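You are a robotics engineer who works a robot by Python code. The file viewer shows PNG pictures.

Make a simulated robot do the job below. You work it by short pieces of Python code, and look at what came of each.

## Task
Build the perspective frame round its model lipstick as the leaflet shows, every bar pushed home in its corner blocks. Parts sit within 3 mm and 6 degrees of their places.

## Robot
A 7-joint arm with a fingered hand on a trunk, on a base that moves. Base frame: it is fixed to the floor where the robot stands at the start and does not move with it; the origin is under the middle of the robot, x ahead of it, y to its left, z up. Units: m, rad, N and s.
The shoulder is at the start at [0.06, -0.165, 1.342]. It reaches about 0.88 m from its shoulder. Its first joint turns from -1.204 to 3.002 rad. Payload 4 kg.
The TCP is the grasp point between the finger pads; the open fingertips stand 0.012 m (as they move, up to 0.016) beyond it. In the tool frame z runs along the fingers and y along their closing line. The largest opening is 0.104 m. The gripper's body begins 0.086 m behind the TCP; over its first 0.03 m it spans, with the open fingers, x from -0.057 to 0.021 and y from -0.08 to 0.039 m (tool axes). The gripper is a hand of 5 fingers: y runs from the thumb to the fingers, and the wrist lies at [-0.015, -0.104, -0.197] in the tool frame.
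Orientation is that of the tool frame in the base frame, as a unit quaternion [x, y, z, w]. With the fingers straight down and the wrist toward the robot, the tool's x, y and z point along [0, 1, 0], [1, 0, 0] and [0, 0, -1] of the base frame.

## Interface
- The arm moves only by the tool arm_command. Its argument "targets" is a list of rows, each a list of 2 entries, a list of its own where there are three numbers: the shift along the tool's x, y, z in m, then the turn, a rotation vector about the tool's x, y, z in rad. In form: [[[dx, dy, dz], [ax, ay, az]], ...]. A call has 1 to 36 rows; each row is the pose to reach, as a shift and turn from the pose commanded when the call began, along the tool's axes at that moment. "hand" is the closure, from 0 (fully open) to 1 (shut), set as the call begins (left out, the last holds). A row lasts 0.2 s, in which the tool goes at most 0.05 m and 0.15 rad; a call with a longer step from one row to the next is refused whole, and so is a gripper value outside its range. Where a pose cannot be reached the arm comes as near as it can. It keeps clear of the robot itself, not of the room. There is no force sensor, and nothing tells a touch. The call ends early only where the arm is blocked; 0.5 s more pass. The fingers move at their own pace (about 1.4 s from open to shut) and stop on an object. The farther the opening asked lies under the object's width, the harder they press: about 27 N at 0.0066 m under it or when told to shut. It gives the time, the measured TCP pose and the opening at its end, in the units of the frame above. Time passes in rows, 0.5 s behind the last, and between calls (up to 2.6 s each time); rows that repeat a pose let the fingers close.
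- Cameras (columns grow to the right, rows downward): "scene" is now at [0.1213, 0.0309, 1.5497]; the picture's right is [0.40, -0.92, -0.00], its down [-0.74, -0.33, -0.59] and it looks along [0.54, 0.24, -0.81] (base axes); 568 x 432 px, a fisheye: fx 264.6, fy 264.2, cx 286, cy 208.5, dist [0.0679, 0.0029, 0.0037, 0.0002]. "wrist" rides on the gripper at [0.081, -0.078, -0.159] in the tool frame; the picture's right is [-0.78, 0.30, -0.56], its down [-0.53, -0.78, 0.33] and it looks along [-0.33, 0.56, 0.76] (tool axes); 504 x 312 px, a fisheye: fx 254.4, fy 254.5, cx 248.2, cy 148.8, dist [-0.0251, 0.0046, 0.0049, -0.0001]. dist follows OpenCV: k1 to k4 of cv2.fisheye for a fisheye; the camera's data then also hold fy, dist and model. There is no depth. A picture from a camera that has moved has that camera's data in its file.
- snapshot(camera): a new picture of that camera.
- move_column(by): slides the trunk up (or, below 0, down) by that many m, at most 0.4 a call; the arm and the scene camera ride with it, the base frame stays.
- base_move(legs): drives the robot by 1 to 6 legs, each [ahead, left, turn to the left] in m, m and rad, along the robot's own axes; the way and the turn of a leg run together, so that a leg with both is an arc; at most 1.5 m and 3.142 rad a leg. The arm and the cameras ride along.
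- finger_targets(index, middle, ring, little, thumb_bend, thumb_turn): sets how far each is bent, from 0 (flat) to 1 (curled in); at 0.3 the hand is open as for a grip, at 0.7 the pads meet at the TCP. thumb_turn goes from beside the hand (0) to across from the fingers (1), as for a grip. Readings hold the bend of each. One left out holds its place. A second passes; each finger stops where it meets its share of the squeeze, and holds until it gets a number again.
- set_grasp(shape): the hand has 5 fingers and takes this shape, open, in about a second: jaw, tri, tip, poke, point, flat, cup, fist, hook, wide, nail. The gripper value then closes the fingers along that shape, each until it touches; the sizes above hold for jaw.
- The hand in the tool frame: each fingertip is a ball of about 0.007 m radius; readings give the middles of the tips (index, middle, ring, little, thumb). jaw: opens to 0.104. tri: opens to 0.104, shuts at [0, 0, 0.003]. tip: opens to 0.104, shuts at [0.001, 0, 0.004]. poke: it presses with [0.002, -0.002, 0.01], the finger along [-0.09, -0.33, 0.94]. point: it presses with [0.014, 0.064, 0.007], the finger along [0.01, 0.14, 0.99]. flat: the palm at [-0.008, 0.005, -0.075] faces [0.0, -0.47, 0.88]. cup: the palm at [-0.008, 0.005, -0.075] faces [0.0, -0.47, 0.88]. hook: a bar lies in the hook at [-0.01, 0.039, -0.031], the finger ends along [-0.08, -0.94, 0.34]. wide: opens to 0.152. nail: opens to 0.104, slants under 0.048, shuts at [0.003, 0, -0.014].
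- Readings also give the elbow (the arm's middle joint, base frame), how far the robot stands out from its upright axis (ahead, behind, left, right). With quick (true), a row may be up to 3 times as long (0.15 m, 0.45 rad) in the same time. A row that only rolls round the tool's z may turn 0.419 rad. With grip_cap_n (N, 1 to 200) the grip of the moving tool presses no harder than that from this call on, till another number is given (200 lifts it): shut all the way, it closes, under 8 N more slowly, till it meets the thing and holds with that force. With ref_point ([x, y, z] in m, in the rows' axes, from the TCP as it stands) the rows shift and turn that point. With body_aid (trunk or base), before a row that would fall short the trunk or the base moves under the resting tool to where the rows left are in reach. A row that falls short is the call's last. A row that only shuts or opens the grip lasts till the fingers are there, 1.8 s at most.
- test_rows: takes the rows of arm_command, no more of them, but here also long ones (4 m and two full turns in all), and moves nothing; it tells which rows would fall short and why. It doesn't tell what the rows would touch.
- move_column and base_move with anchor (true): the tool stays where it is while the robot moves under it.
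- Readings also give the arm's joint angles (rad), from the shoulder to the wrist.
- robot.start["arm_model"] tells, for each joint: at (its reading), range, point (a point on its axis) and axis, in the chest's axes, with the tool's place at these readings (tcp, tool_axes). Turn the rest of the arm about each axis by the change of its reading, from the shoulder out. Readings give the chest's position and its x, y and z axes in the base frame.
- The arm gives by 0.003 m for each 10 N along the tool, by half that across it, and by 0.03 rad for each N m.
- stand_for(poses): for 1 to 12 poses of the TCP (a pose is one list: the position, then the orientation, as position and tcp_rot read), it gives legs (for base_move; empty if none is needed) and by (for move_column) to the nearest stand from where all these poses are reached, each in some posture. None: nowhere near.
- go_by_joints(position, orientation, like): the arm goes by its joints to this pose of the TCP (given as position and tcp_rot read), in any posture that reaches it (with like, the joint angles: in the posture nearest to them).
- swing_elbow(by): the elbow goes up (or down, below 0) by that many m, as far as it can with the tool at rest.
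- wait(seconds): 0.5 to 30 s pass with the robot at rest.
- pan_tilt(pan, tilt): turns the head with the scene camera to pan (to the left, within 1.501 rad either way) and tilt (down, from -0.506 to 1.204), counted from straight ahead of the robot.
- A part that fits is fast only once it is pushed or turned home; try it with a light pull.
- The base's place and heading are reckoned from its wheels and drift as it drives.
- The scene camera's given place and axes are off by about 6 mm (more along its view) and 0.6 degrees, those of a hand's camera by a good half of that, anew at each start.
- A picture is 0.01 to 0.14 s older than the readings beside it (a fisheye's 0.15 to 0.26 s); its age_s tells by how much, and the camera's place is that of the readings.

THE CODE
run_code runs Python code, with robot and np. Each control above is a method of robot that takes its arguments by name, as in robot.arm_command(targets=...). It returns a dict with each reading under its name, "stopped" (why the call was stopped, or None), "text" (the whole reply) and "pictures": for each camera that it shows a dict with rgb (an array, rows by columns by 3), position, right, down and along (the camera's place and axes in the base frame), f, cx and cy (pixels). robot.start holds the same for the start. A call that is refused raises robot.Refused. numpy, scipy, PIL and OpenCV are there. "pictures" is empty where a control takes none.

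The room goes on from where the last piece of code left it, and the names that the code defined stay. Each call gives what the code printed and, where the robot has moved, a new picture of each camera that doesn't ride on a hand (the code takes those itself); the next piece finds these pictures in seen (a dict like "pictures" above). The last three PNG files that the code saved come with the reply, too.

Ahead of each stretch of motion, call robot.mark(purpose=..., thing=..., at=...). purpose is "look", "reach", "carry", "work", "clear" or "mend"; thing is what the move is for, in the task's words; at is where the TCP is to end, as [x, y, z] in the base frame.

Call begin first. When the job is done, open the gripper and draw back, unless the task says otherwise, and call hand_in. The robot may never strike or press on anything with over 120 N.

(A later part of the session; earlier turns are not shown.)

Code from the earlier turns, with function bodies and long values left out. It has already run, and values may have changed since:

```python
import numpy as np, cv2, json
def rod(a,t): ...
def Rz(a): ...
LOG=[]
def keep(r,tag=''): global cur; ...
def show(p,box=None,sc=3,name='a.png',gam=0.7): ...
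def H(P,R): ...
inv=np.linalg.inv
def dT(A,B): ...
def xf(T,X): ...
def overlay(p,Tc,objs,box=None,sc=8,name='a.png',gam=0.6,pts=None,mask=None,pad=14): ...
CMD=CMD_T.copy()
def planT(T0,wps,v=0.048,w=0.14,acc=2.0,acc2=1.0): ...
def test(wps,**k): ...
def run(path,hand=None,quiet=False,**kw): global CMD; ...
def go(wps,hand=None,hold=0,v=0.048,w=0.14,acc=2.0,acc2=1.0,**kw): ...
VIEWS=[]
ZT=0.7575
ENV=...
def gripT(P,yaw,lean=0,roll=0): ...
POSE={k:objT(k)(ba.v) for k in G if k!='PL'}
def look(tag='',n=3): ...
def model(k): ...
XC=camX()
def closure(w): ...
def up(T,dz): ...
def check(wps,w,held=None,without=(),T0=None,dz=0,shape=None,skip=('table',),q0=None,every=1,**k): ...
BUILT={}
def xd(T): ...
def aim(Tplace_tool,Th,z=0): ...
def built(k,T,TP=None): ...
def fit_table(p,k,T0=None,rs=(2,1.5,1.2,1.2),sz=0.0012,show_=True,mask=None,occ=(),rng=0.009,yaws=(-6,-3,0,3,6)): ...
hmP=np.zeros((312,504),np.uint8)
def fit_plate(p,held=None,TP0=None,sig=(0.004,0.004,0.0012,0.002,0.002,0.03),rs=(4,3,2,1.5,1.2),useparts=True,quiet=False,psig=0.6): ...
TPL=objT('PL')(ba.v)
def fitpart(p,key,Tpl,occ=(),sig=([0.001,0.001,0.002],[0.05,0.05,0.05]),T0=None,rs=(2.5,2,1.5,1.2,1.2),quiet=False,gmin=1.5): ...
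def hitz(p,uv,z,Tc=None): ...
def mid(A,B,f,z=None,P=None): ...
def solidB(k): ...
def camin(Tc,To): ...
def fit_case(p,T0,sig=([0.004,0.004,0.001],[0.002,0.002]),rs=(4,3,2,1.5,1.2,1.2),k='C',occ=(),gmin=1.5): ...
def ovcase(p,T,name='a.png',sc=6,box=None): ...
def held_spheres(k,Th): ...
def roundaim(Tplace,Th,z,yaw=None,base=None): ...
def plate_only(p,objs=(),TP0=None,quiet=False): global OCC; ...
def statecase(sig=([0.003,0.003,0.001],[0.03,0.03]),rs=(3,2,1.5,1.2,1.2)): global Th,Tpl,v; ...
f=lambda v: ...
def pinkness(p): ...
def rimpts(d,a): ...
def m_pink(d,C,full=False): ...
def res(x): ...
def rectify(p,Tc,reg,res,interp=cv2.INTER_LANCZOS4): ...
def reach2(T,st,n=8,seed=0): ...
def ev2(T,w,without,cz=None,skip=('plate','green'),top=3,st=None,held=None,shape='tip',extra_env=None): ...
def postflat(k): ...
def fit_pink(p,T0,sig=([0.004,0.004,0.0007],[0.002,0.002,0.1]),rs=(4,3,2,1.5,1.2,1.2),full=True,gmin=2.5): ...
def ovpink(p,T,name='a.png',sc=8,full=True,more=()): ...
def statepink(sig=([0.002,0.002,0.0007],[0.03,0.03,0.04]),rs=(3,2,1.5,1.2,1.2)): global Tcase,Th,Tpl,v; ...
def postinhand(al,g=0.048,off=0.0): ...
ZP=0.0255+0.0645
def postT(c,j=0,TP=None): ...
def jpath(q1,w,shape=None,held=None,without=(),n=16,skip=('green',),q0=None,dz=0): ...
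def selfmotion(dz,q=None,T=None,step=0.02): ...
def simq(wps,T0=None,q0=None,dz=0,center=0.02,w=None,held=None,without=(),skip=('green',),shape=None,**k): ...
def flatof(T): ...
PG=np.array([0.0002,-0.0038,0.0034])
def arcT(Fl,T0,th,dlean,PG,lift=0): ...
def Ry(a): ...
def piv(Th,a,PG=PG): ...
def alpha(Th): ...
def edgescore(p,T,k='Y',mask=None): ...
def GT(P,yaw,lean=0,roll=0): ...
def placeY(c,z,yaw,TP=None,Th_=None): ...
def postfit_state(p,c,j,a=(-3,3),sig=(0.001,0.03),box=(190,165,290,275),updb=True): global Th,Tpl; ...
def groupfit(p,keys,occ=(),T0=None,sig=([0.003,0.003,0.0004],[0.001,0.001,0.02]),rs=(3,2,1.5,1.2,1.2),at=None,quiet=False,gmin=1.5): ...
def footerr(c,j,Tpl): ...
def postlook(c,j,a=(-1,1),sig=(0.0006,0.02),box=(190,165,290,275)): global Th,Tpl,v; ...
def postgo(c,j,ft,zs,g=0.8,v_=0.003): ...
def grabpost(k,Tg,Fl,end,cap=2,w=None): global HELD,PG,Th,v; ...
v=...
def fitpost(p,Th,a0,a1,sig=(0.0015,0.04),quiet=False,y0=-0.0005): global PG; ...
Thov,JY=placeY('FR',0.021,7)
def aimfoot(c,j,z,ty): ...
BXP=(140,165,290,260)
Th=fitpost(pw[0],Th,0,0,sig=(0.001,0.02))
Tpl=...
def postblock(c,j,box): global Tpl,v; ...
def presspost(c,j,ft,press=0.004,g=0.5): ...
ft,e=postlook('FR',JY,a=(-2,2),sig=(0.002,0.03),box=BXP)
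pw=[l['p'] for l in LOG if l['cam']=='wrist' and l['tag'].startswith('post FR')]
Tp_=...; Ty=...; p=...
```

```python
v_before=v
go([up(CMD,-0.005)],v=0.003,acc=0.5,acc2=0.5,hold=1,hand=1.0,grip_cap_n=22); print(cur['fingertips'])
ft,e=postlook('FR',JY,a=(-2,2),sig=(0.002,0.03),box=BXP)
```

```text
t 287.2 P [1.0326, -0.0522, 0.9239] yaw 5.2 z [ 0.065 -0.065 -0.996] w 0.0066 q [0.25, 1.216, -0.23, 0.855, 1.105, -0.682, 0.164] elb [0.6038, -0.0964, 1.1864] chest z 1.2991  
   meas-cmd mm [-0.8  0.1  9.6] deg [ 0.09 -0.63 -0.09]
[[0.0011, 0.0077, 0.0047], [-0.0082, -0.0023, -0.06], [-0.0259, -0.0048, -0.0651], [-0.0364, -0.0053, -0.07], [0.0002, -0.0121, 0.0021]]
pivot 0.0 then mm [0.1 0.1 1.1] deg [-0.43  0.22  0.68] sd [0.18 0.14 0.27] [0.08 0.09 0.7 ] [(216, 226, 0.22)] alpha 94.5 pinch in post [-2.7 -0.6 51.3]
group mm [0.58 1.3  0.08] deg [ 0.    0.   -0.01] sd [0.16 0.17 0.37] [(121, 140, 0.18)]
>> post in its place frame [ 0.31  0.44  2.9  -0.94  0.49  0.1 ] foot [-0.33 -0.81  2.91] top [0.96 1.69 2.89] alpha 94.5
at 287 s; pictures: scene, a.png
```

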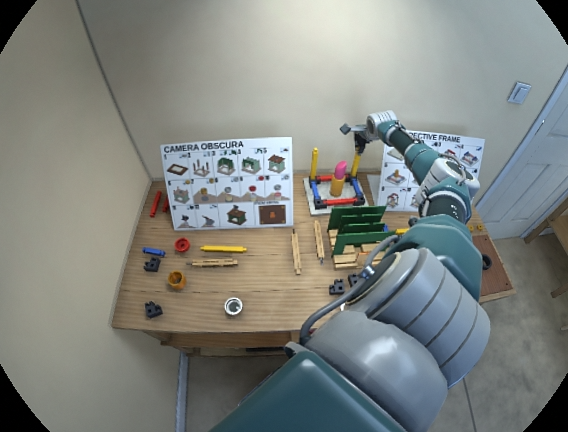

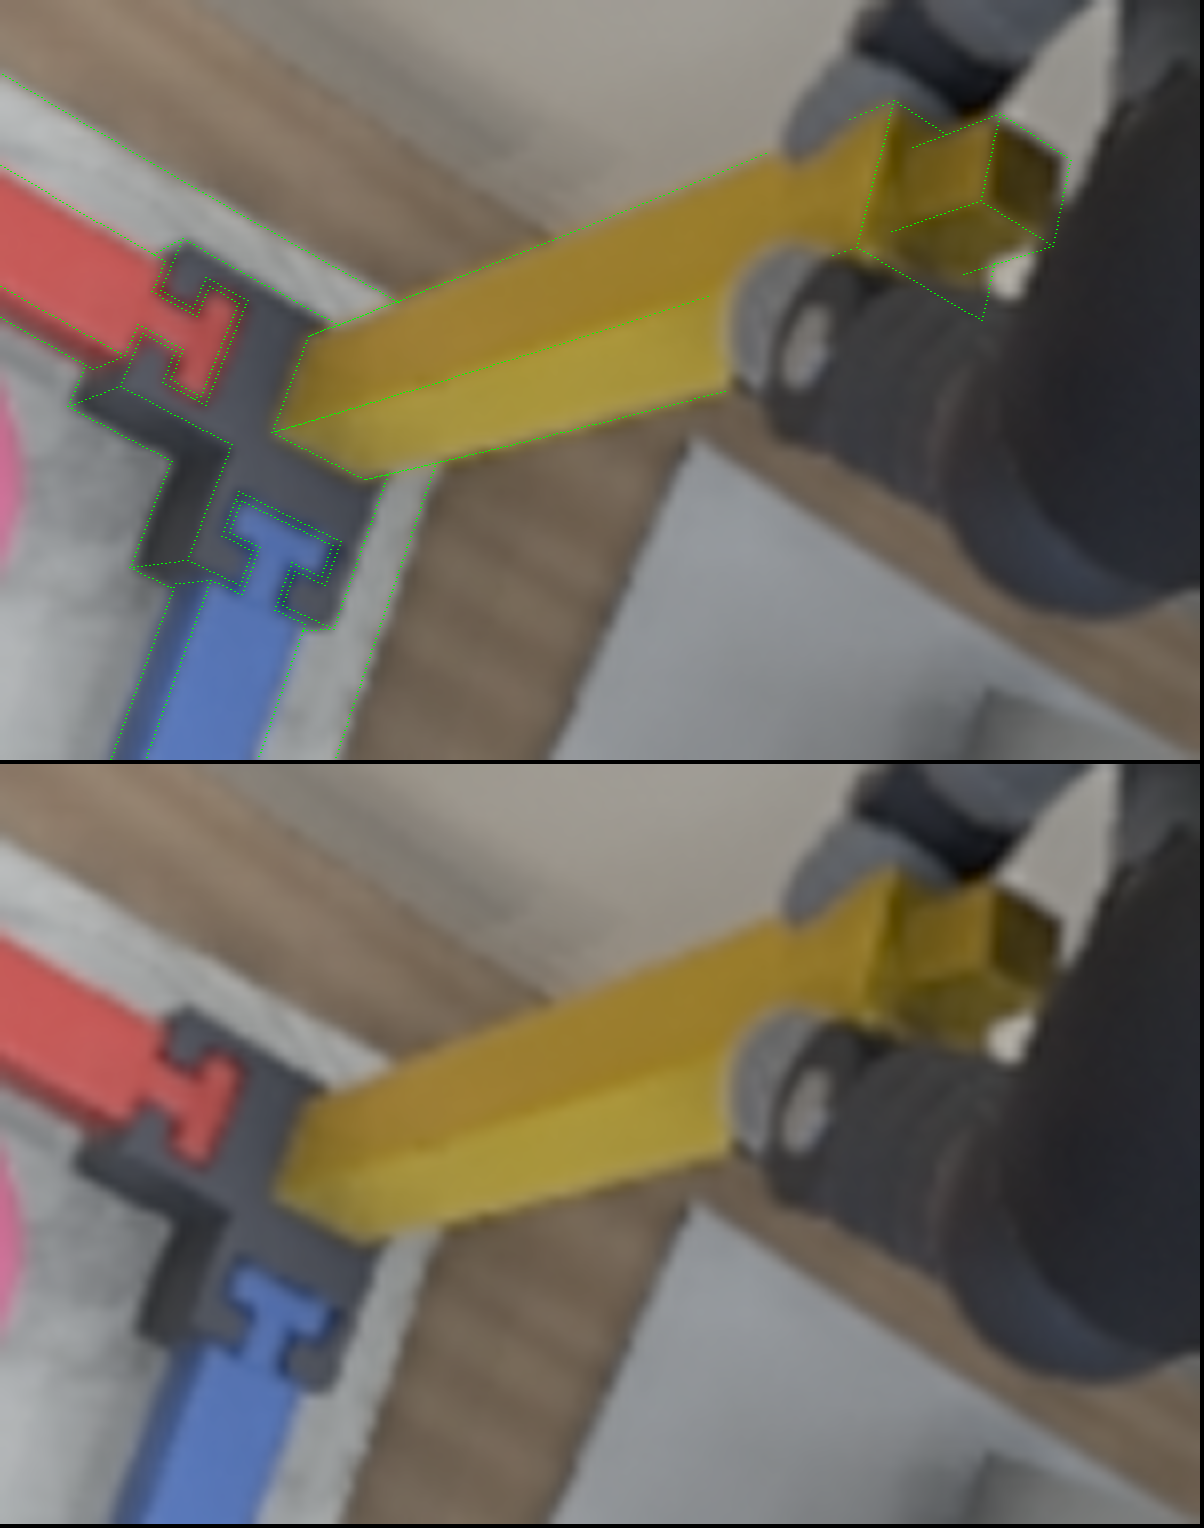

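```python
for end in (+1,-1):
    for ln,ro in ((0,-2.6),(-10,-2.6),(10,-2.6)):
        T=postflat('Y4')@gripT([0.051*end,0,0.014],90,ln,ro)
        s=ev2(T,0.027,['Y4'],cz=1.30,skip=('plate','green','table'),top=4)
        print('right' if end>0 else 'left',ln,ro,s)
print(ENV['wp4'][0].round(3))
p0=VIEWS[0]; print(type(p0), [k for k in p0.keys()] if isinstance(p0,dict) else None)
```

```text
right 0 -2.6 ('yaw 4 err 0/0 marg 0.69', [-0.2, 0.7, 1.5, 0.7, 0.9, -1.0, -1.1], [(-3, 'wp4', 'tip'), (34, 'brown', 'tip'), (44, 'PF', 'finger'), (87, 'pan3', 'camera')])
right -10 -2.6 ('yaw 3 err 0/0 marg 0.30', [-0.5, 1.1, -0.3, 0.3, 0.1, 0.8, 1.7], [(-4, 'wp4', 'tip'), (34, 'brown', 'tip'), (44, 'PF', 'finger'), (119, 'pan3', 'camera')])
right 10 -2.6 ('yaw 4 err 0/0 marg 0.89', [-0.2, 0.5, 1.4, 0.9, 0.8, -0.9, -1.0], [(-3, 'wp4', 'tip'), (34, 'brown', 'tip'), (43, 'PF', 'finger'), (55, 'pan3', 'camera')])
left 0 -2.6 ('yaw 4 err 0/0 marg 0.62', [-0.5, 0.5, 1.0, 1.2, 1.0, -0.7, -0.5], [(0, 'wp4', 'tip'), (21, 'pan3', 'camera'), (31, 'U4a', 'tip'), (35, 'brown', 'tip')])
left -10 -2.6 ('yaw 3 err 0/0 marg 0.85', [-0.2, 0.4, 1.4, 1.1, 0.9, -1.1, -0.8], [(0, 'wp4', 'tip'), (32, 'U4a', 'tip'), (35, 'brown', 'tip'), (40, 'pan3', 'camera')])
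left 10 -2.6 ('yaw 4 err 0/0 marg 0.70', [-0.2, 0.3, 1.3, 1.3, 0.6, -0.9, -0.8], [(0, 'wp4', 'tip'), (5, 'pan3', 'camera'), (28, 'pan2', 'camera'), (30, 'U4a', 'tip')])
[[ 0.112  0.994  0.     0.746]
 [-0.994  0.112  0.    -0.265]
 [ 0.     0.     1.     0.768]
 [ 0.     0.     0.     1.   ]]
<class 'dict'> ['position', 'right', 'down', 'along', 'f', 'cx', 'cy', 'fy', 'dist', 'model', 'age_s', 'rgb', 'id', 'avg', 'P', 'R', 'rd', 'cmd', 'tag', 'k', 'gray', 'spl', 'usehand', 'T']
at 287 s; pictures: none, as the robot has not moved
```

```python
built('YFR',BUILT['BFR']@H([0,0,ZP],Rz(90*JY))); built('YFL',BUILT['YFL']@H([0,0,0],Rz(-0.9))); HELD=None
GRY=gripT([-0.051,-0.001,0.014],90,-5,-2.6); Tpick=postflat('Y4')@GRY; Tpre=up(Tpick,0.035)
T0=CMD.copy(); A=up(T0,0.0095); Bq=up(T0,0.06); Bq[:3,3]+=[-0.003,0,0]
wp=[(Bq,0.025),mid(Bq,Tpre,0.4,P=[0.92,-0.10,0.985]),mid(Bq,Tpre,0.8,P=[0.815,-0.19,0.90]),Tpre]
check(wp+[Tpick],0.036,T0=A,skip=('table','green'),without=['Y4'])
if test([A]+wp+[Tpick]):
    robot.mark(purpose='clear',thing='let go of the second yellow post',at=Bq[:3,3].tolist())
    path=[up(T0,0.006),A,A]+planT(A,wp); n=3+5
    run(path[:n],hand=closure(0.04))
    robot.mark(purpose='reach',thing='third yellow post',at=Tpick[:3,3].tolist())
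    run(path[n:]+[path[-1]],hand=closure(0.025))
    v=look('pre Y4',n=5); Tp=fit_table(v,'Y4'); show(v,name='b.png',sc=3); print(cur['fingertips'])
```

```text
0:4 YFRa/tip | 1:6 YFRa/tip | 2:16 YFRb/tip | 3:17 PF/curled | 4:25 PF/curled | 5:49 PF/finger | 6:57 PF/finger | 7:58 pan0/tip | 8:55 pan0/tip | 9:70 pan0/tip | 10:55 wp4/tip | 11:16 wp4/tip | 12:0 wp4/tip | 13:-4 wp4/tip | joint margin 0.44 [-0.5   0.52  1.02  1.15  1.15 -0.79 -0.59]
14 rows: ok
t 290.2 P [0.9645, -0.079, 0.9805] yaw 5.1 z [ 0.051 -0.033 -0.998] w 0.0413 q [-0.213, 1.874, -0.719, 1.312, 1.78, -0.155, 0.52] elb [0.6023, -0.1184, 1.3827] chest z 1.2974  
   meas-cmd mm [-2.2  1.1  0.5] deg [-0.17 -0.03  0.09]
t 293.0 P [0.7877, -0.1977, 0.8072] yaw 4.1 z [ 0.038  0.088 -0.995] w 0.0249 q [0.183, 1.627, -1.735, 1.3, 1.754, 0.552, 0.632] elb [0.5831, -0.1528, 1.2969] chest z 1.2984  
   meas-cmd mm [-0.1  1.  -0.1] deg [-0.15  0.05  0.24]
Y4 moved [ 1.9  0.   1.1  0.  -0.   0. ] sd [0.18 0.15 0.36] [(163, 169, 0.13)]
[[-0.0004, 0.0186, 0.0035], [-0.0088, -0.0036, -0.0472], [-0.0247, -0.007, -0.0546], [-0.0368, -0.0086, -0.0619], [0.0002, -0.021, 0.0035]]
at 293 s; pictures: scene, a.png, b.png
```

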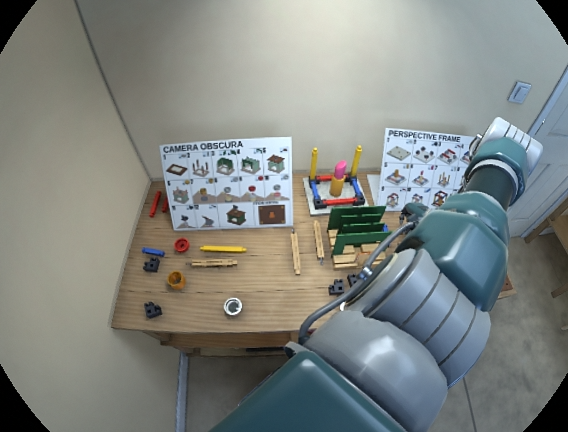

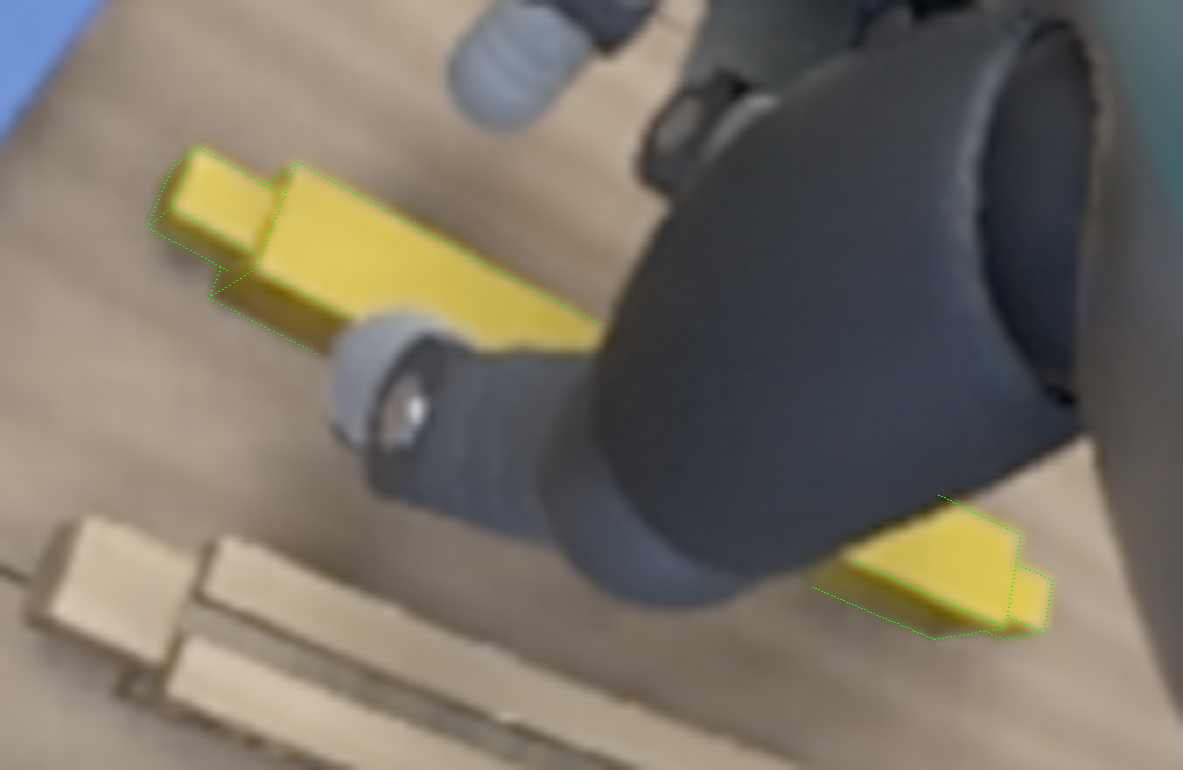

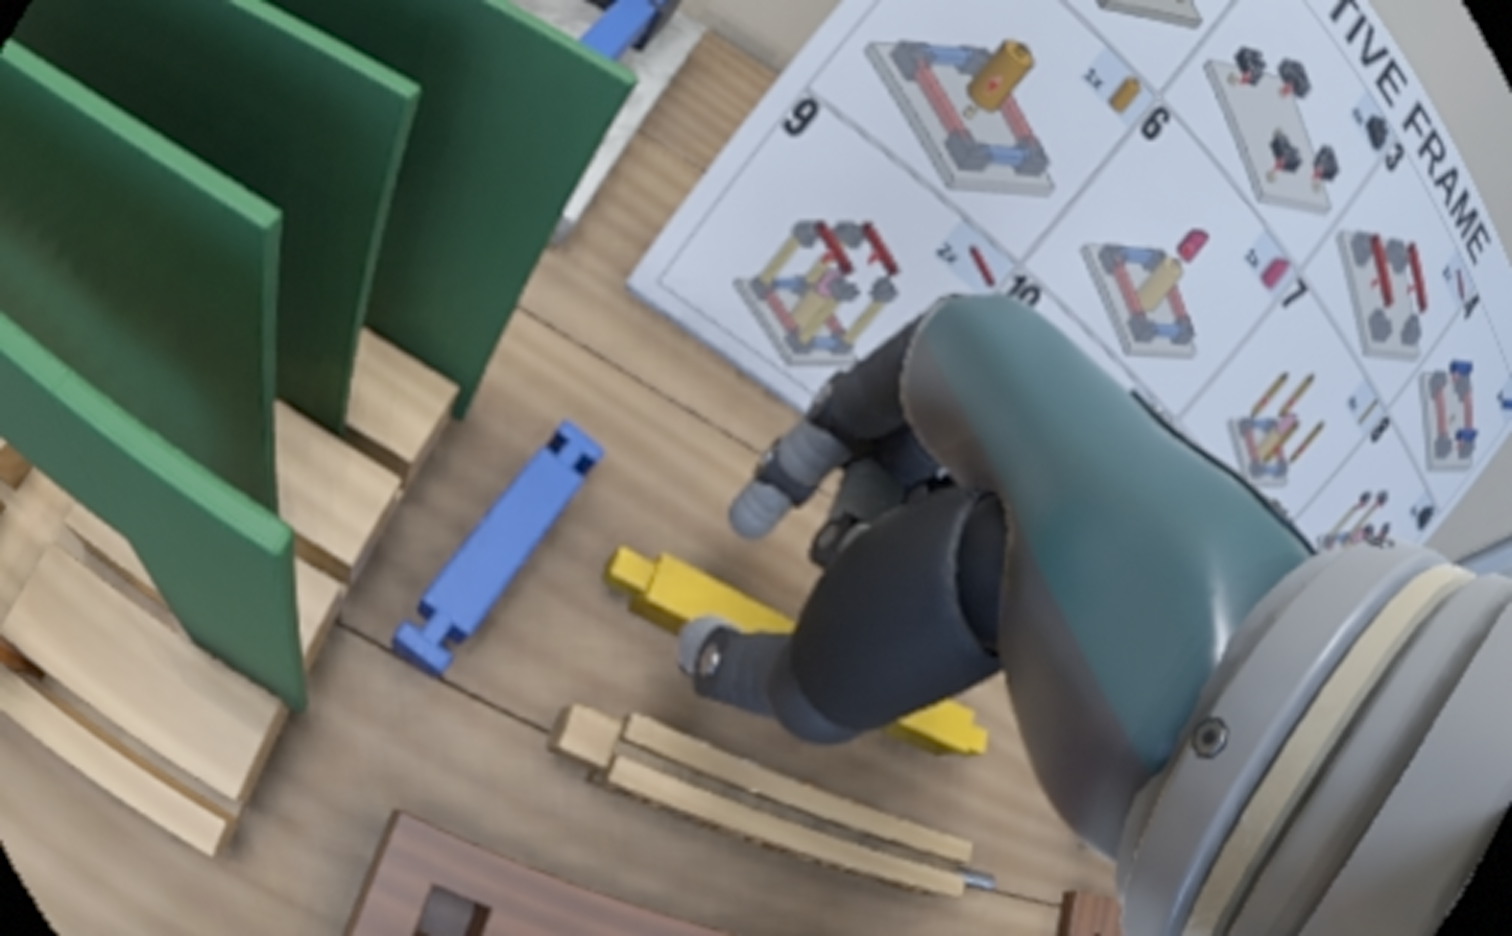

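```python
vY4=v; POSE['Y4']=v['T']@Tp
Tu=fit_table(v,'U4',show_=False); POSE['U4']=v['T']@Tu
Fl=flatof(v['T']@Tp)
for h in (0.016,0.018,0.02): print(h,(xf(inv(Fl),hitz(v,np.array([[632,714],[800,772],[972,845],[608,775]])/3.,ZT+h,v['T']@XC))*1e3).round(1).tolist())
Fl=flatof(CMD@Tp); Tg=Fl@GRY; print('to go',dT(Tg,CMD).round(1)); test([Tg])
for q,e_ in selfmotion(-0.25)[::15]: print(q.round(2),e_.round(3))
```

```text
U4 moved [ 0.1  0.3  0.7 -0.  -0.   0.8] sd [0.16 0.06 0.37] [(170, 170, 0.19)]
0.016 [[-55.8, -40.4, 14.7], [-0.4, -36.5, 14.7], [76.9, -40.3, 14.7], [-56.3, -58.8, 14.7]]
0.018 [[-56.5, -40.9, 16.7], [-1.6, -37.1, 16.7], [74.9, -40.8, 16.7], [-56.9, -59.2, 16.7]]
0.02 [[-57.1, -41.5, 18.7], [-2.8, -37.7, 18.7], [72.8, -41.3, 18.7], [-57.6, -59.5, 18.7]]
to go [  2.9  -1.4 -33.6   0.   -0.   -0.2]
4 rows: ok
[ 0.2   1.63 -1.75  1.3   1.75  0.55  0.63] [ 0.589 -0.153  1.297]
[ 0.42  1.63 -1.95  1.3   1.74  0.54  0.63] [ 0.586 -0.156  1.297]
[ 0.64  1.64 -2.15  1.3   1.72  0.52  0.62] [ 0.582 -0.159  1.297]
[ 0.87  1.65 -2.35  1.3   1.7   0.5   0.62] [ 0.578 -0.164  1.296]
[ 1.1   1.68 -2.53  1.3   1.66  0.46  0.61] [ 0.57  -0.17   1.295]
[ 1.13  1.68 -2.55  1.3   1.66  0.46  0.61] [ 0.568 -0.172  1.295]
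[ 1.13  1.68 -2.55  1.3   1.66  0.46  0.61] [ 0.568 -0.172  1.295]
[ 1.13  1.68 -2.55  1.3   1.66  0.46  0.61] [ 0.568 -0.172  1.295]
[ 1.13  1.68 -2.55  1.3   1.66  0.46  0.61] [ 0.568 -0.172  1.295]
[ 1.13  1.68 -2.55  1.3   1.66  0.46  0.61] [ 0.568 -0.172  1.295]
[ 1.13  1.68 -2.55  1.3   1.66  0.46  0.61] [ 0.568 -0.172  1.295]
[ 1.13  1.68 -2.55  1.3   1.66  0.46  0.61] [ 0.568 -0.172  1.295]
[ 1.13  1.68 -2.55  1.3   1.66  0.46  0.61] [ 0.568 -0.172  1.295]
[ 1.13  1.68 -2.55  1.3   1.66  0.46  0.61] [ 0.568 -0.172  1.295]
[ 1.13  1.68 -2.55  1.3   1.66  0.46  0.61] [ 0.568 -0.172  1.295]
[ 1.13  1.68 -2.55  1.3   1.66  0.46  0.61] [ 0.568 -0.172  1.295]
[ 1.13  1.68 -2.55  1.3   1.66  0.46  0.61] [ 0.568 -0.172  1.295]
[ 1.13  1.68 -2.55  1.3   1.66  0.46  0.61] [ 0.568 -0.172  1.295]
[ 1.13  1.68 -2.55  1.3   1.66  0.46  0.61] [ 0.568 -0.172  1.295]
[ 1.13  1.68 -2.55  1.3   1.66  0.46  0.61] [ 0.568 -0.172  1.295]
[ 1.13  1.68 -2.55  1.3   1.66  0.46  0.61] [ 0.568 -0.172  1.295]
[ 1.13  1.68 -2.55  1.3   1.66  0.46  0.61] [ 0.568 -0.172  1.295]
[ 1.13  1.68 -2.55  1.3   1.66  0.46  0.61] [ 0.568 -0.172  1.295]
[ 1.13  1.68 -2.55  1.3   1.66  0.46  0.61] [ 0.568 -0.172  1.295]
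[ 1.13  1.68 -2.55  1.3   1.66  0.46  0.61] [ 0.568 -0.172  1.295]
[ 1.13  1.68 -2.55  1.3   1.66  0.46  0.61] [ 0.568 -0.172  1.295]
[ 1.13  1.68 -2.55  1.3   1.66  0.46  0.61] [ 0.568 -0.172  1.295]
at 293 s; pictures: scene
```

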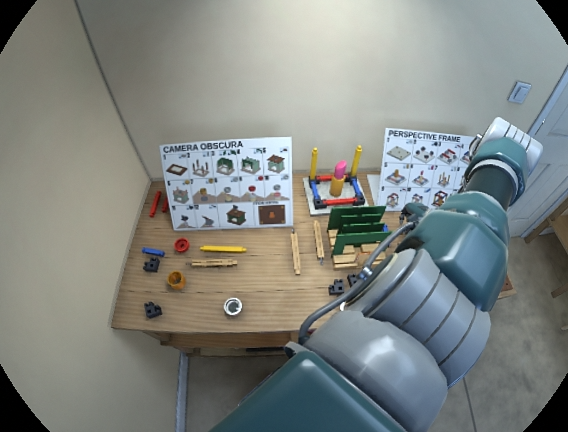

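```python
GRY=gripT([-0.051,0.002,0.014],90,-5,-2.6); Tg=Fl@GRY
def fakeTh(al): return postinhand(al,g=0.052)
for al in (60,85):
    Th_=fakeTh(al); Tn,j=placeY('NR',0.021,8,Th_=Th_)
    wp=[Tg,up(Tg,0.06),mid(Tg,Tn,0.3,P=[0.83,-0.17,0.93]),mid(Tg,Tn,0.8,P=[0.88,-0.11,0.96]),Tn,up(Tn,-0.026)]
    test(wp); Q,E,M,C=simq(wp,center=0); print(al,Q[[3,-1]].round(2),M.min().round(2))
for dz in (-0.015,-0.025,-0.034):
    Q,E,M,C=simq([up(CMD,dz)],center=0); sm=selfmotion(-0.2,Q[-1]); print(dz,Q[-1].round(2),sm[-1][0].round(2),sm[-1][1].round(3))
```

```text
11 rows: ok
60 [[ 0.2   1.73 -1.7   1.35  1.61  0.51  0.78]
 [-0.04  1.63 -1.06  1.02  0.59  0.63  1.93]] 0.7
11 rows: ok
85 [[ 0.21  1.73 -1.7   1.37  1.67  0.48  0.7 ]
 [-0.35  1.83 -0.79  1.36  0.98  0.12  1.4 ]] 0.63
-0.015 [ 0.17  1.57 -1.75  1.24  1.75  0.57  0.66] [-1.13  1.57 -0.44  1.24  1.76  0.57  0.66] [ 0.591 -0.15   1.279]
-0.025 [ 0.17  1.54 -1.75  1.21  1.76  0.57  0.67] [ 0.91  1.52 -2.55  1.21  1.8   0.61  0.68] [ 0.599 -0.141  1.268]
-0.034 [ 0.16  1.51 -1.76  1.18  1.76  0.58  0.68] [ 0.86  1.48 -2.55  1.18  1.83  0.64  0.7 ] [ 0.605 -0.133  1.258]
at 293 s; pictures: scene
```

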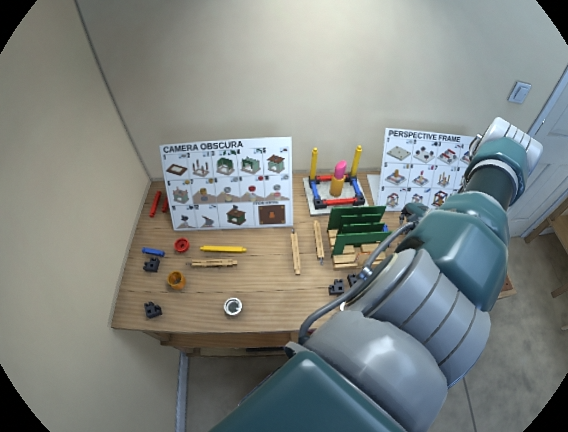

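```python
grabpost('Y4',Tg,Fl,-1)
```

```text
6 rows: ok
t 294.4 P [0.7913, -0.1971, 0.7729] yaw 3.6 z [ 0.037  0.089 -0.995] w 0.0249 q [0.169, 1.518, -1.737, 1.173, 1.747, 0.553, 0.675] elb [0.5874, -0.1444, 1.2608] chest z 1.2984  
   meas-cmd mm [-2.3  2.7 -0.8] deg [-0.06  0.16 -0.06]
t 295.7 P [0.7912, -0.1969, 0.7729] yaw 3.6 z [ 0.037  0.089 -0.995] w 0.0128 q [0.169, 1.518, -1.737, 1.173, 1.747, 0.553, 0.674] elb [0.5874, -0.1444, 1.2608] chest z 1.2984  
   meas-cmd mm [-2.4  2.9 -0.8] deg [-0.06  0.16 -0.06]
[[-0.0006  0.0133  0.0038]
 [ 0.0002 -0.0143  0.0027]]
Y4 moved [ 1.7 -0.7  0.1  0.  -0.  -0.6] sd [0.29 0.18 0.57] [(155, 163, 0.2)]
pinch in post [ 2.9 -0.5 51.9] alpha -4.991824122064386
at 296 s; pictures: scene, a.png
```

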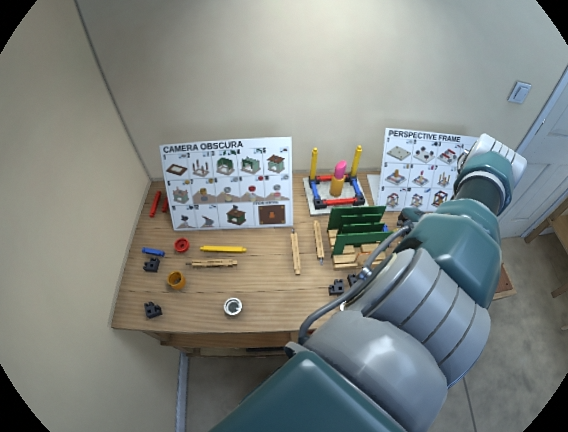

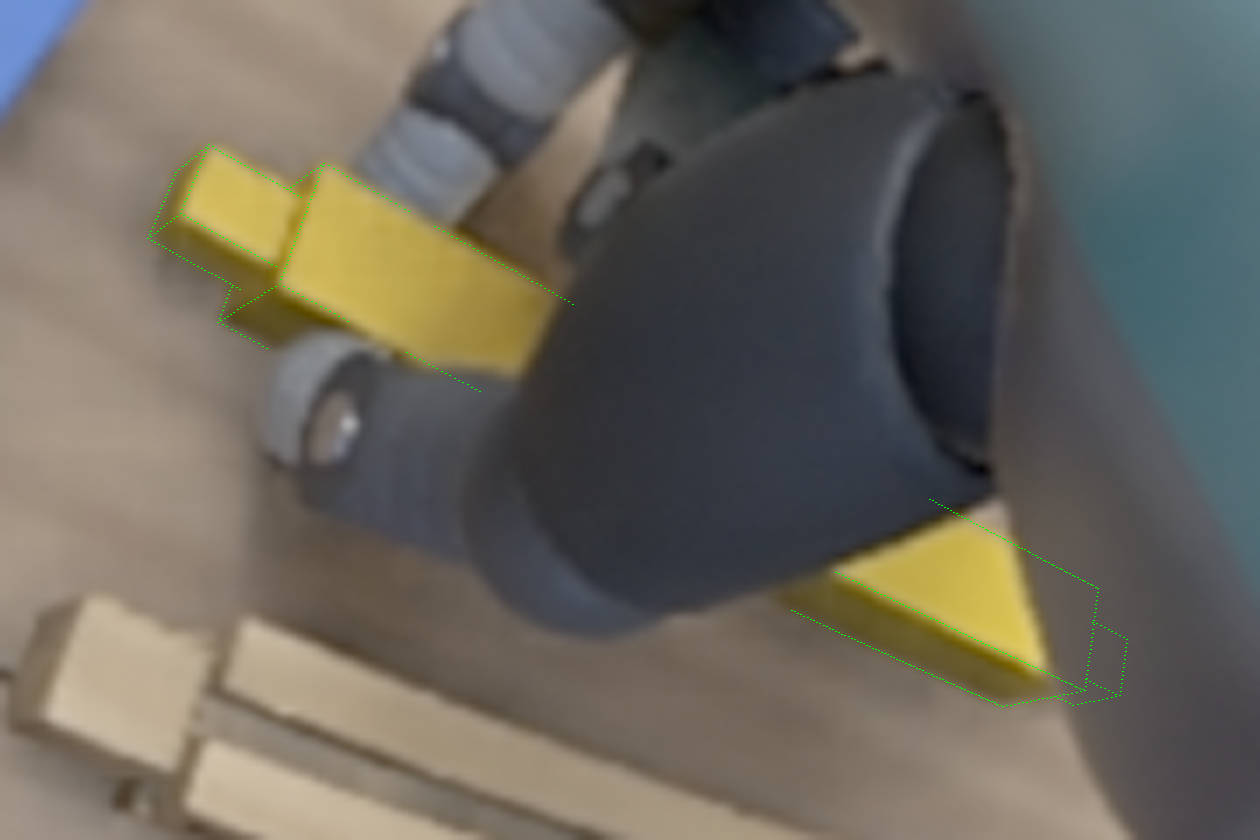

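```python
wp=[GT([0.794,-0.203,0.81],4,-5,-2.6),GT([0.797,-0.212,0.885],4,3,-2.6),GT([0.825,-0.19,0.94],5,8,-2.6)]
check(wp,0.016,skip=('table','green'),v=0.03)
if test(wp,v=0.03):
    robot.mark(purpose='carry',thing='third yellow post: raise it upright',at=wp[-1][:3,3].tolist())
    go(wp,v=0.03,hold=1); print(cur['fingertips'])
    v=look('hang Y4',n=5); Th=fitpost(v,Th,40,112,sig=(0.003,0.04)); W=v['T']@Th; print('incline',np.degrees(np.arcsin(W[2,2])),'foot z',(xf(W,np.array([[0,0,-0.0763]]))[0,2]-ZT)*1e3)
    overlay(v,XC,[(Th,*model('Y'))],box=(150,150,300,270),sc=7,mask=hmP)
```

```text
0:11 wp4/tip | 1:20 wp4/tip | 2:38 wp4/tip | 3:64 wp4/tip | 4:82 pan0/finger | 5:83 pan0/tip | 6:82 pan0/tip | 7:82 pan0/tip | 8:83 pan0/tip | joint margin 0.57 [-0.03  1.99 -1.39  1.62  2.18  0.33  0.13]
9 rows: ok
t 298.2 P [0.8243, -0.1882, 0.9402] yaw 5.0 z [ 0.056 -0.128 -0.99 ] w 0.0112 q [0.094, 1.991, -1.435, 1.627, 2.255, 0.284, 0.002] elb [0.5646, -0.1405, 1.4206] chest z 1.2996  
   meas-cmd mm [-0.7  1.8  0.2] deg [ 0.42  0.01 -0.38]
[[0.0008, 0.012, 0.0045], [-0.0091, -0.0031, -0.051], [-0.0255, -0.0057, -0.0581], [-0.0361, -0.0073, -0.0644], [0.0013, -0.0127, 0.002]]
pivot 92.0 then mm [-0.5  0.  -2.6] deg [-1.69  1.49 -0.23] sd [0.16 0.14 0.42] [0.43 0.4  0.74] [(190, 211, 0.2)] alpha 88.4 pinch in post [ 3.4 -0.6 55.7]
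incline 80.74282859604163 foot z 47.93387106694213
at 298 s; pictures: scene, a.png
```

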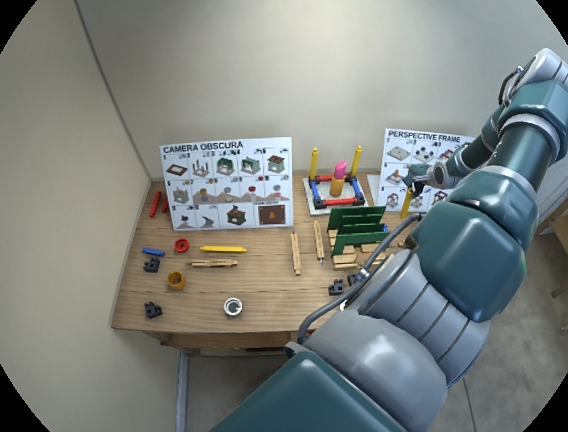

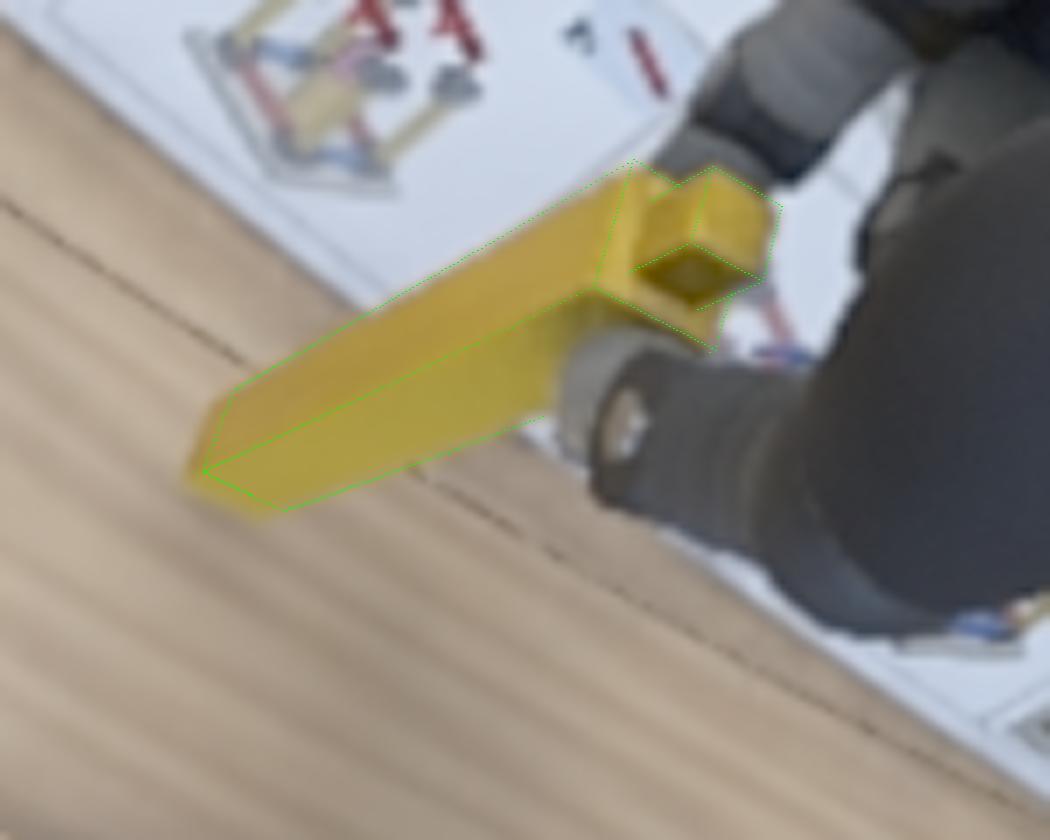

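```python
def fitpost2(p,Th,ar=6,br=4,sig=(0.002,0.04)):
    best=max(((edgescore(p,piv(H(PG,rod([1,0,0],np.radians(b_)))@H(-PG,np.eye(3))@Th,a,PG)),a,b_) for a in np.arange(-ar,ar+.1,1) for b_ in np.arange(-br,br+.1,1)))
    T=piv(H(PG,rod([1,0,0],np.radians(best[2])))@H(-PG,np.eye(3))@Th,best[1],PG); print(best)
    return fitpost(p,T,0,0,sig=sig)
Th=fitpost2(v,Th); W=v['T']@Th; print('incline',np.degrees(np.arcsin(W[2,2])))
overlay(v,XC,[(Th,*model('Y'))],box=(150,150,300,270),sc=7,mask=hmP)
Thov,JY=placeY('NR',0.021,8); z=Thov[2,3]+0.01
wp=[mid(CMD,Thov,0.5,P=[0.86,-0.135,z]),Thov]
check(wp,0.016,held=('Y',Th),skip=('table','green'),v=0.03); test(wp+[up(Thov,-0.027)],v=0.03)
```

```text
(np.float64(4.393294642660688), np.float64(1.0), np.float64(1.0))
pivot 0.0 then mm [ 0.1  0.  -0.7] deg [-0.53  0.33 -0.32] sd [0.16 0.14 0.29] [0.1  0.09 0.7 ] [(210, 215, 0.26)] alpha 89.7 pinch in post [ 3.4 -0.5 56.4]
incline 81.98641022062317
0:51 U4a/held | 1:45 U4a/held | 2:47 U4a/held | 3:40 PF/held | 4:29 BNRa/held | 5:9 BNRa/held | 6:7 BNRa/held | 7:7 BNRa/held | joint margin 0.54 [-0.32  1.94 -0.86  1.49  2.29  0.15  0.14]
9 rows: ok
at 298 s; pictures: scene, a.png
```

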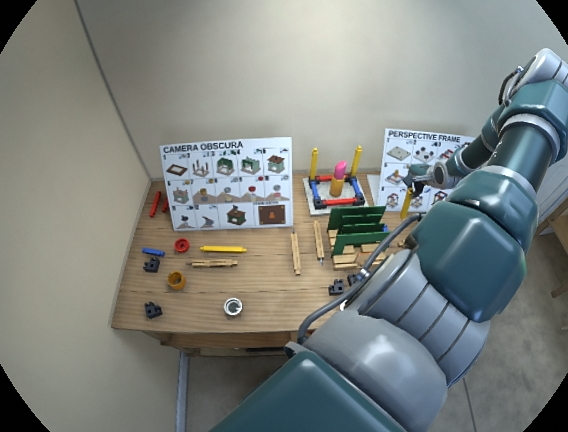

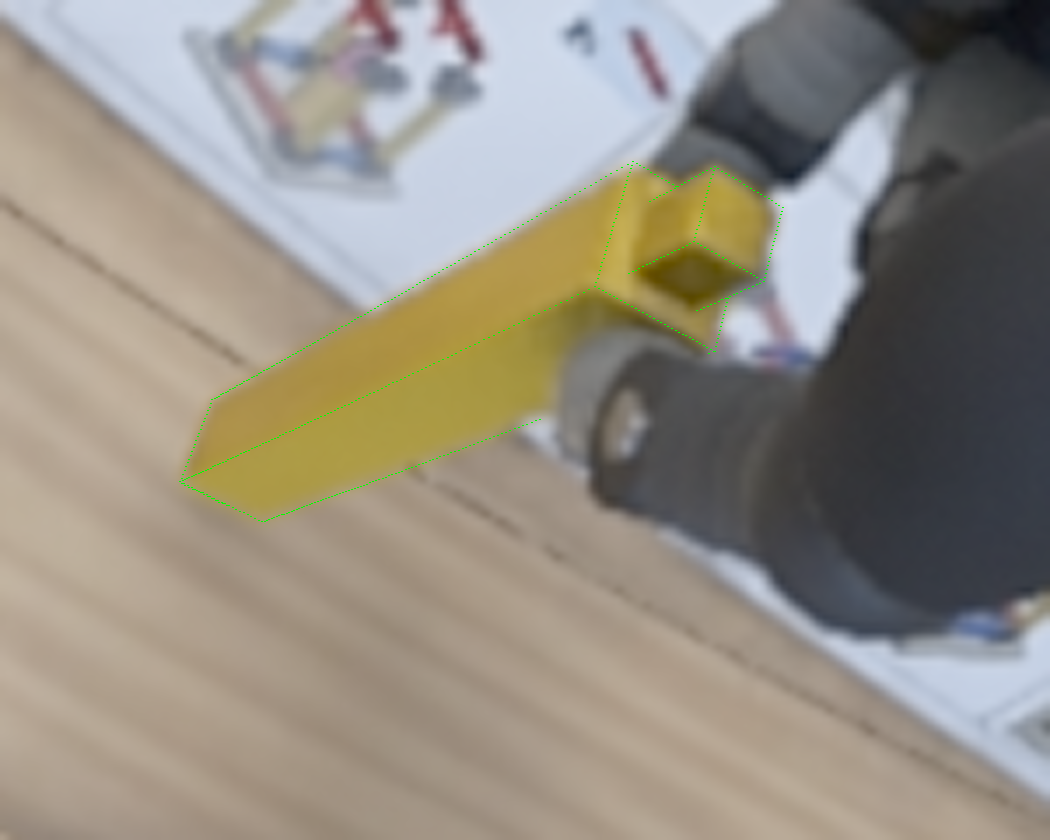

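```python
Thov,JY=placeY('NR',0.021,8); wp=[mid(CMD,Thov,0.5,P=[0.865,-0.13,Thov[2,3]+0.012]),Thov]
robot.mark(purpose='carry',thing='third yellow post to the near-right corner block',at=placeY('NR',0,8)[0][:3,3].tolist())
go(wp,v=0.025,hand=1.0,grip_cap_n=8,hold=2); print(cur['fingertips'])
ft,e=postlook('NR',JY,a=(-8,8),sig=(0.002,0.04),box=BXP)
```

```text
t 301.1 P [0.9077, -0.0747, 0.9476] yaw 6.1 z [ 0.062  0.009 -0.998] w 0.0093 q [-0.264, 1.937, -0.881, 1.508, 2.477, 0.134, -0.073] elb [0.601, -0.1065, 1.3992] chest z 1.2996  
   meas-cmd mm [-2.5 -0.2  0.9] deg [-0.13  0.03 -0.23]
[[0.0009, 0.0114, 0.0039], [-0.0086, -0.0026, -0.0584], [-0.0242, -0.005, -0.0653], [-0.0367, -0.0044, -0.0694], [0.0013, -0.0116, 0.0032]]
pivot 2.0 then mm [-0.8  0.   0.2] deg [-0.89  0.64  0.51] sd [0.16 0.14 0.28] [0.08 0.08 0.61] [(218, 227, 0.22)] alpha 92.3 pinch in post [ 4.2 -0.5 55.9]
group mm [-0.72  0.84  0.  ] deg [-0.   -0.    0.27] sd [0.17 0.15 0.39] [(114, 119, 0.28)]
>> post in its place frame [-2.92 -2.93 21.94 -0.91  2.51  0.17] foot [-6.25 -4.15 22.02] top [ 0.42 -1.72 21.85] alpha 92.3
at 301 s; pictures: scene, a.png
```

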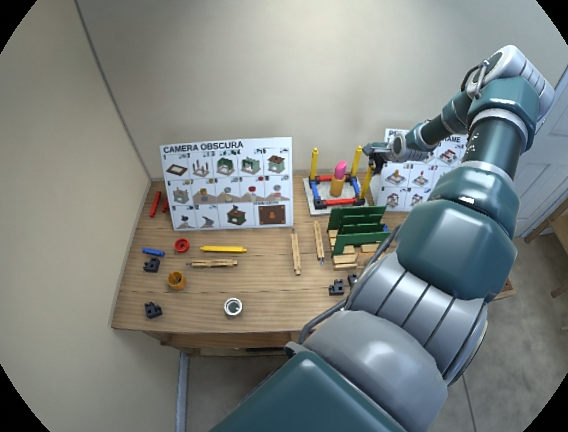

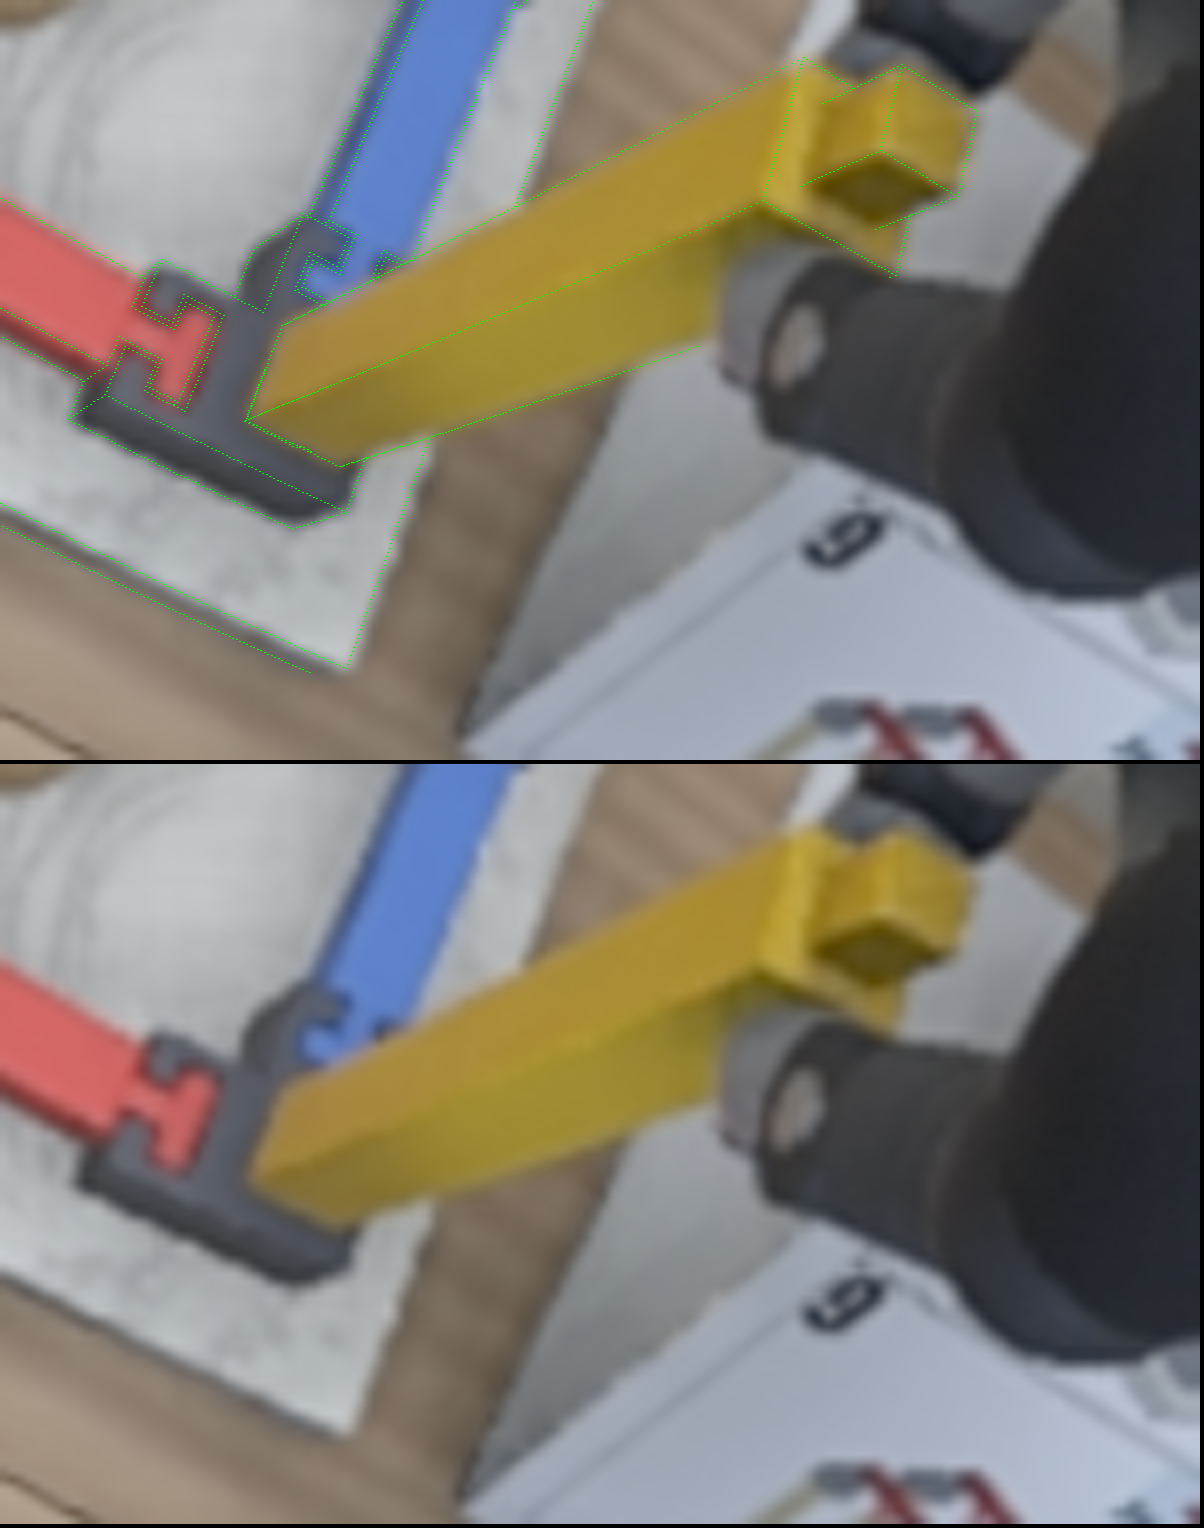

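```python
wp=[aimfoot('NR',JY,0.016,0)]
if test(wp+[up(wp[0],-0.02)]):
    go(wp,v=0.005,w=0.03,acc=1,acc2=0.5,hold=1)
    ft,e=postblock('NR',JY,BXP)
```

```text
4 rows: ok
t 302.3 P [0.909, -0.0751, 0.941] yaw 6.3 z [ 0.078 -0.033 -0.996] w 0.0093 q [-0.414, 1.967, -0.801, 1.517, 2.543, 0.201, -0.096] elb [0.6119, -0.0911, 1.4013] chest z 1.2986  
   meas-cmd mm [-3.2 -0.6 -0.1] deg [-0.18  0.36  0.01]
group mm [0.08 0.28 0.06] deg [ 0.   -0.    0.49] sd [0.17 0.15 0.38] [(123, 133, 0.31)]
>> post in its place frame [-0.59 -1.27 14.9  -0.27  0.02 -0.02] foot [-0.62 -1.63 14.9 ] top [-0.56 -0.92 14.9 ] alpha 92.3
at 302 s; pictures: scene, a.png
```

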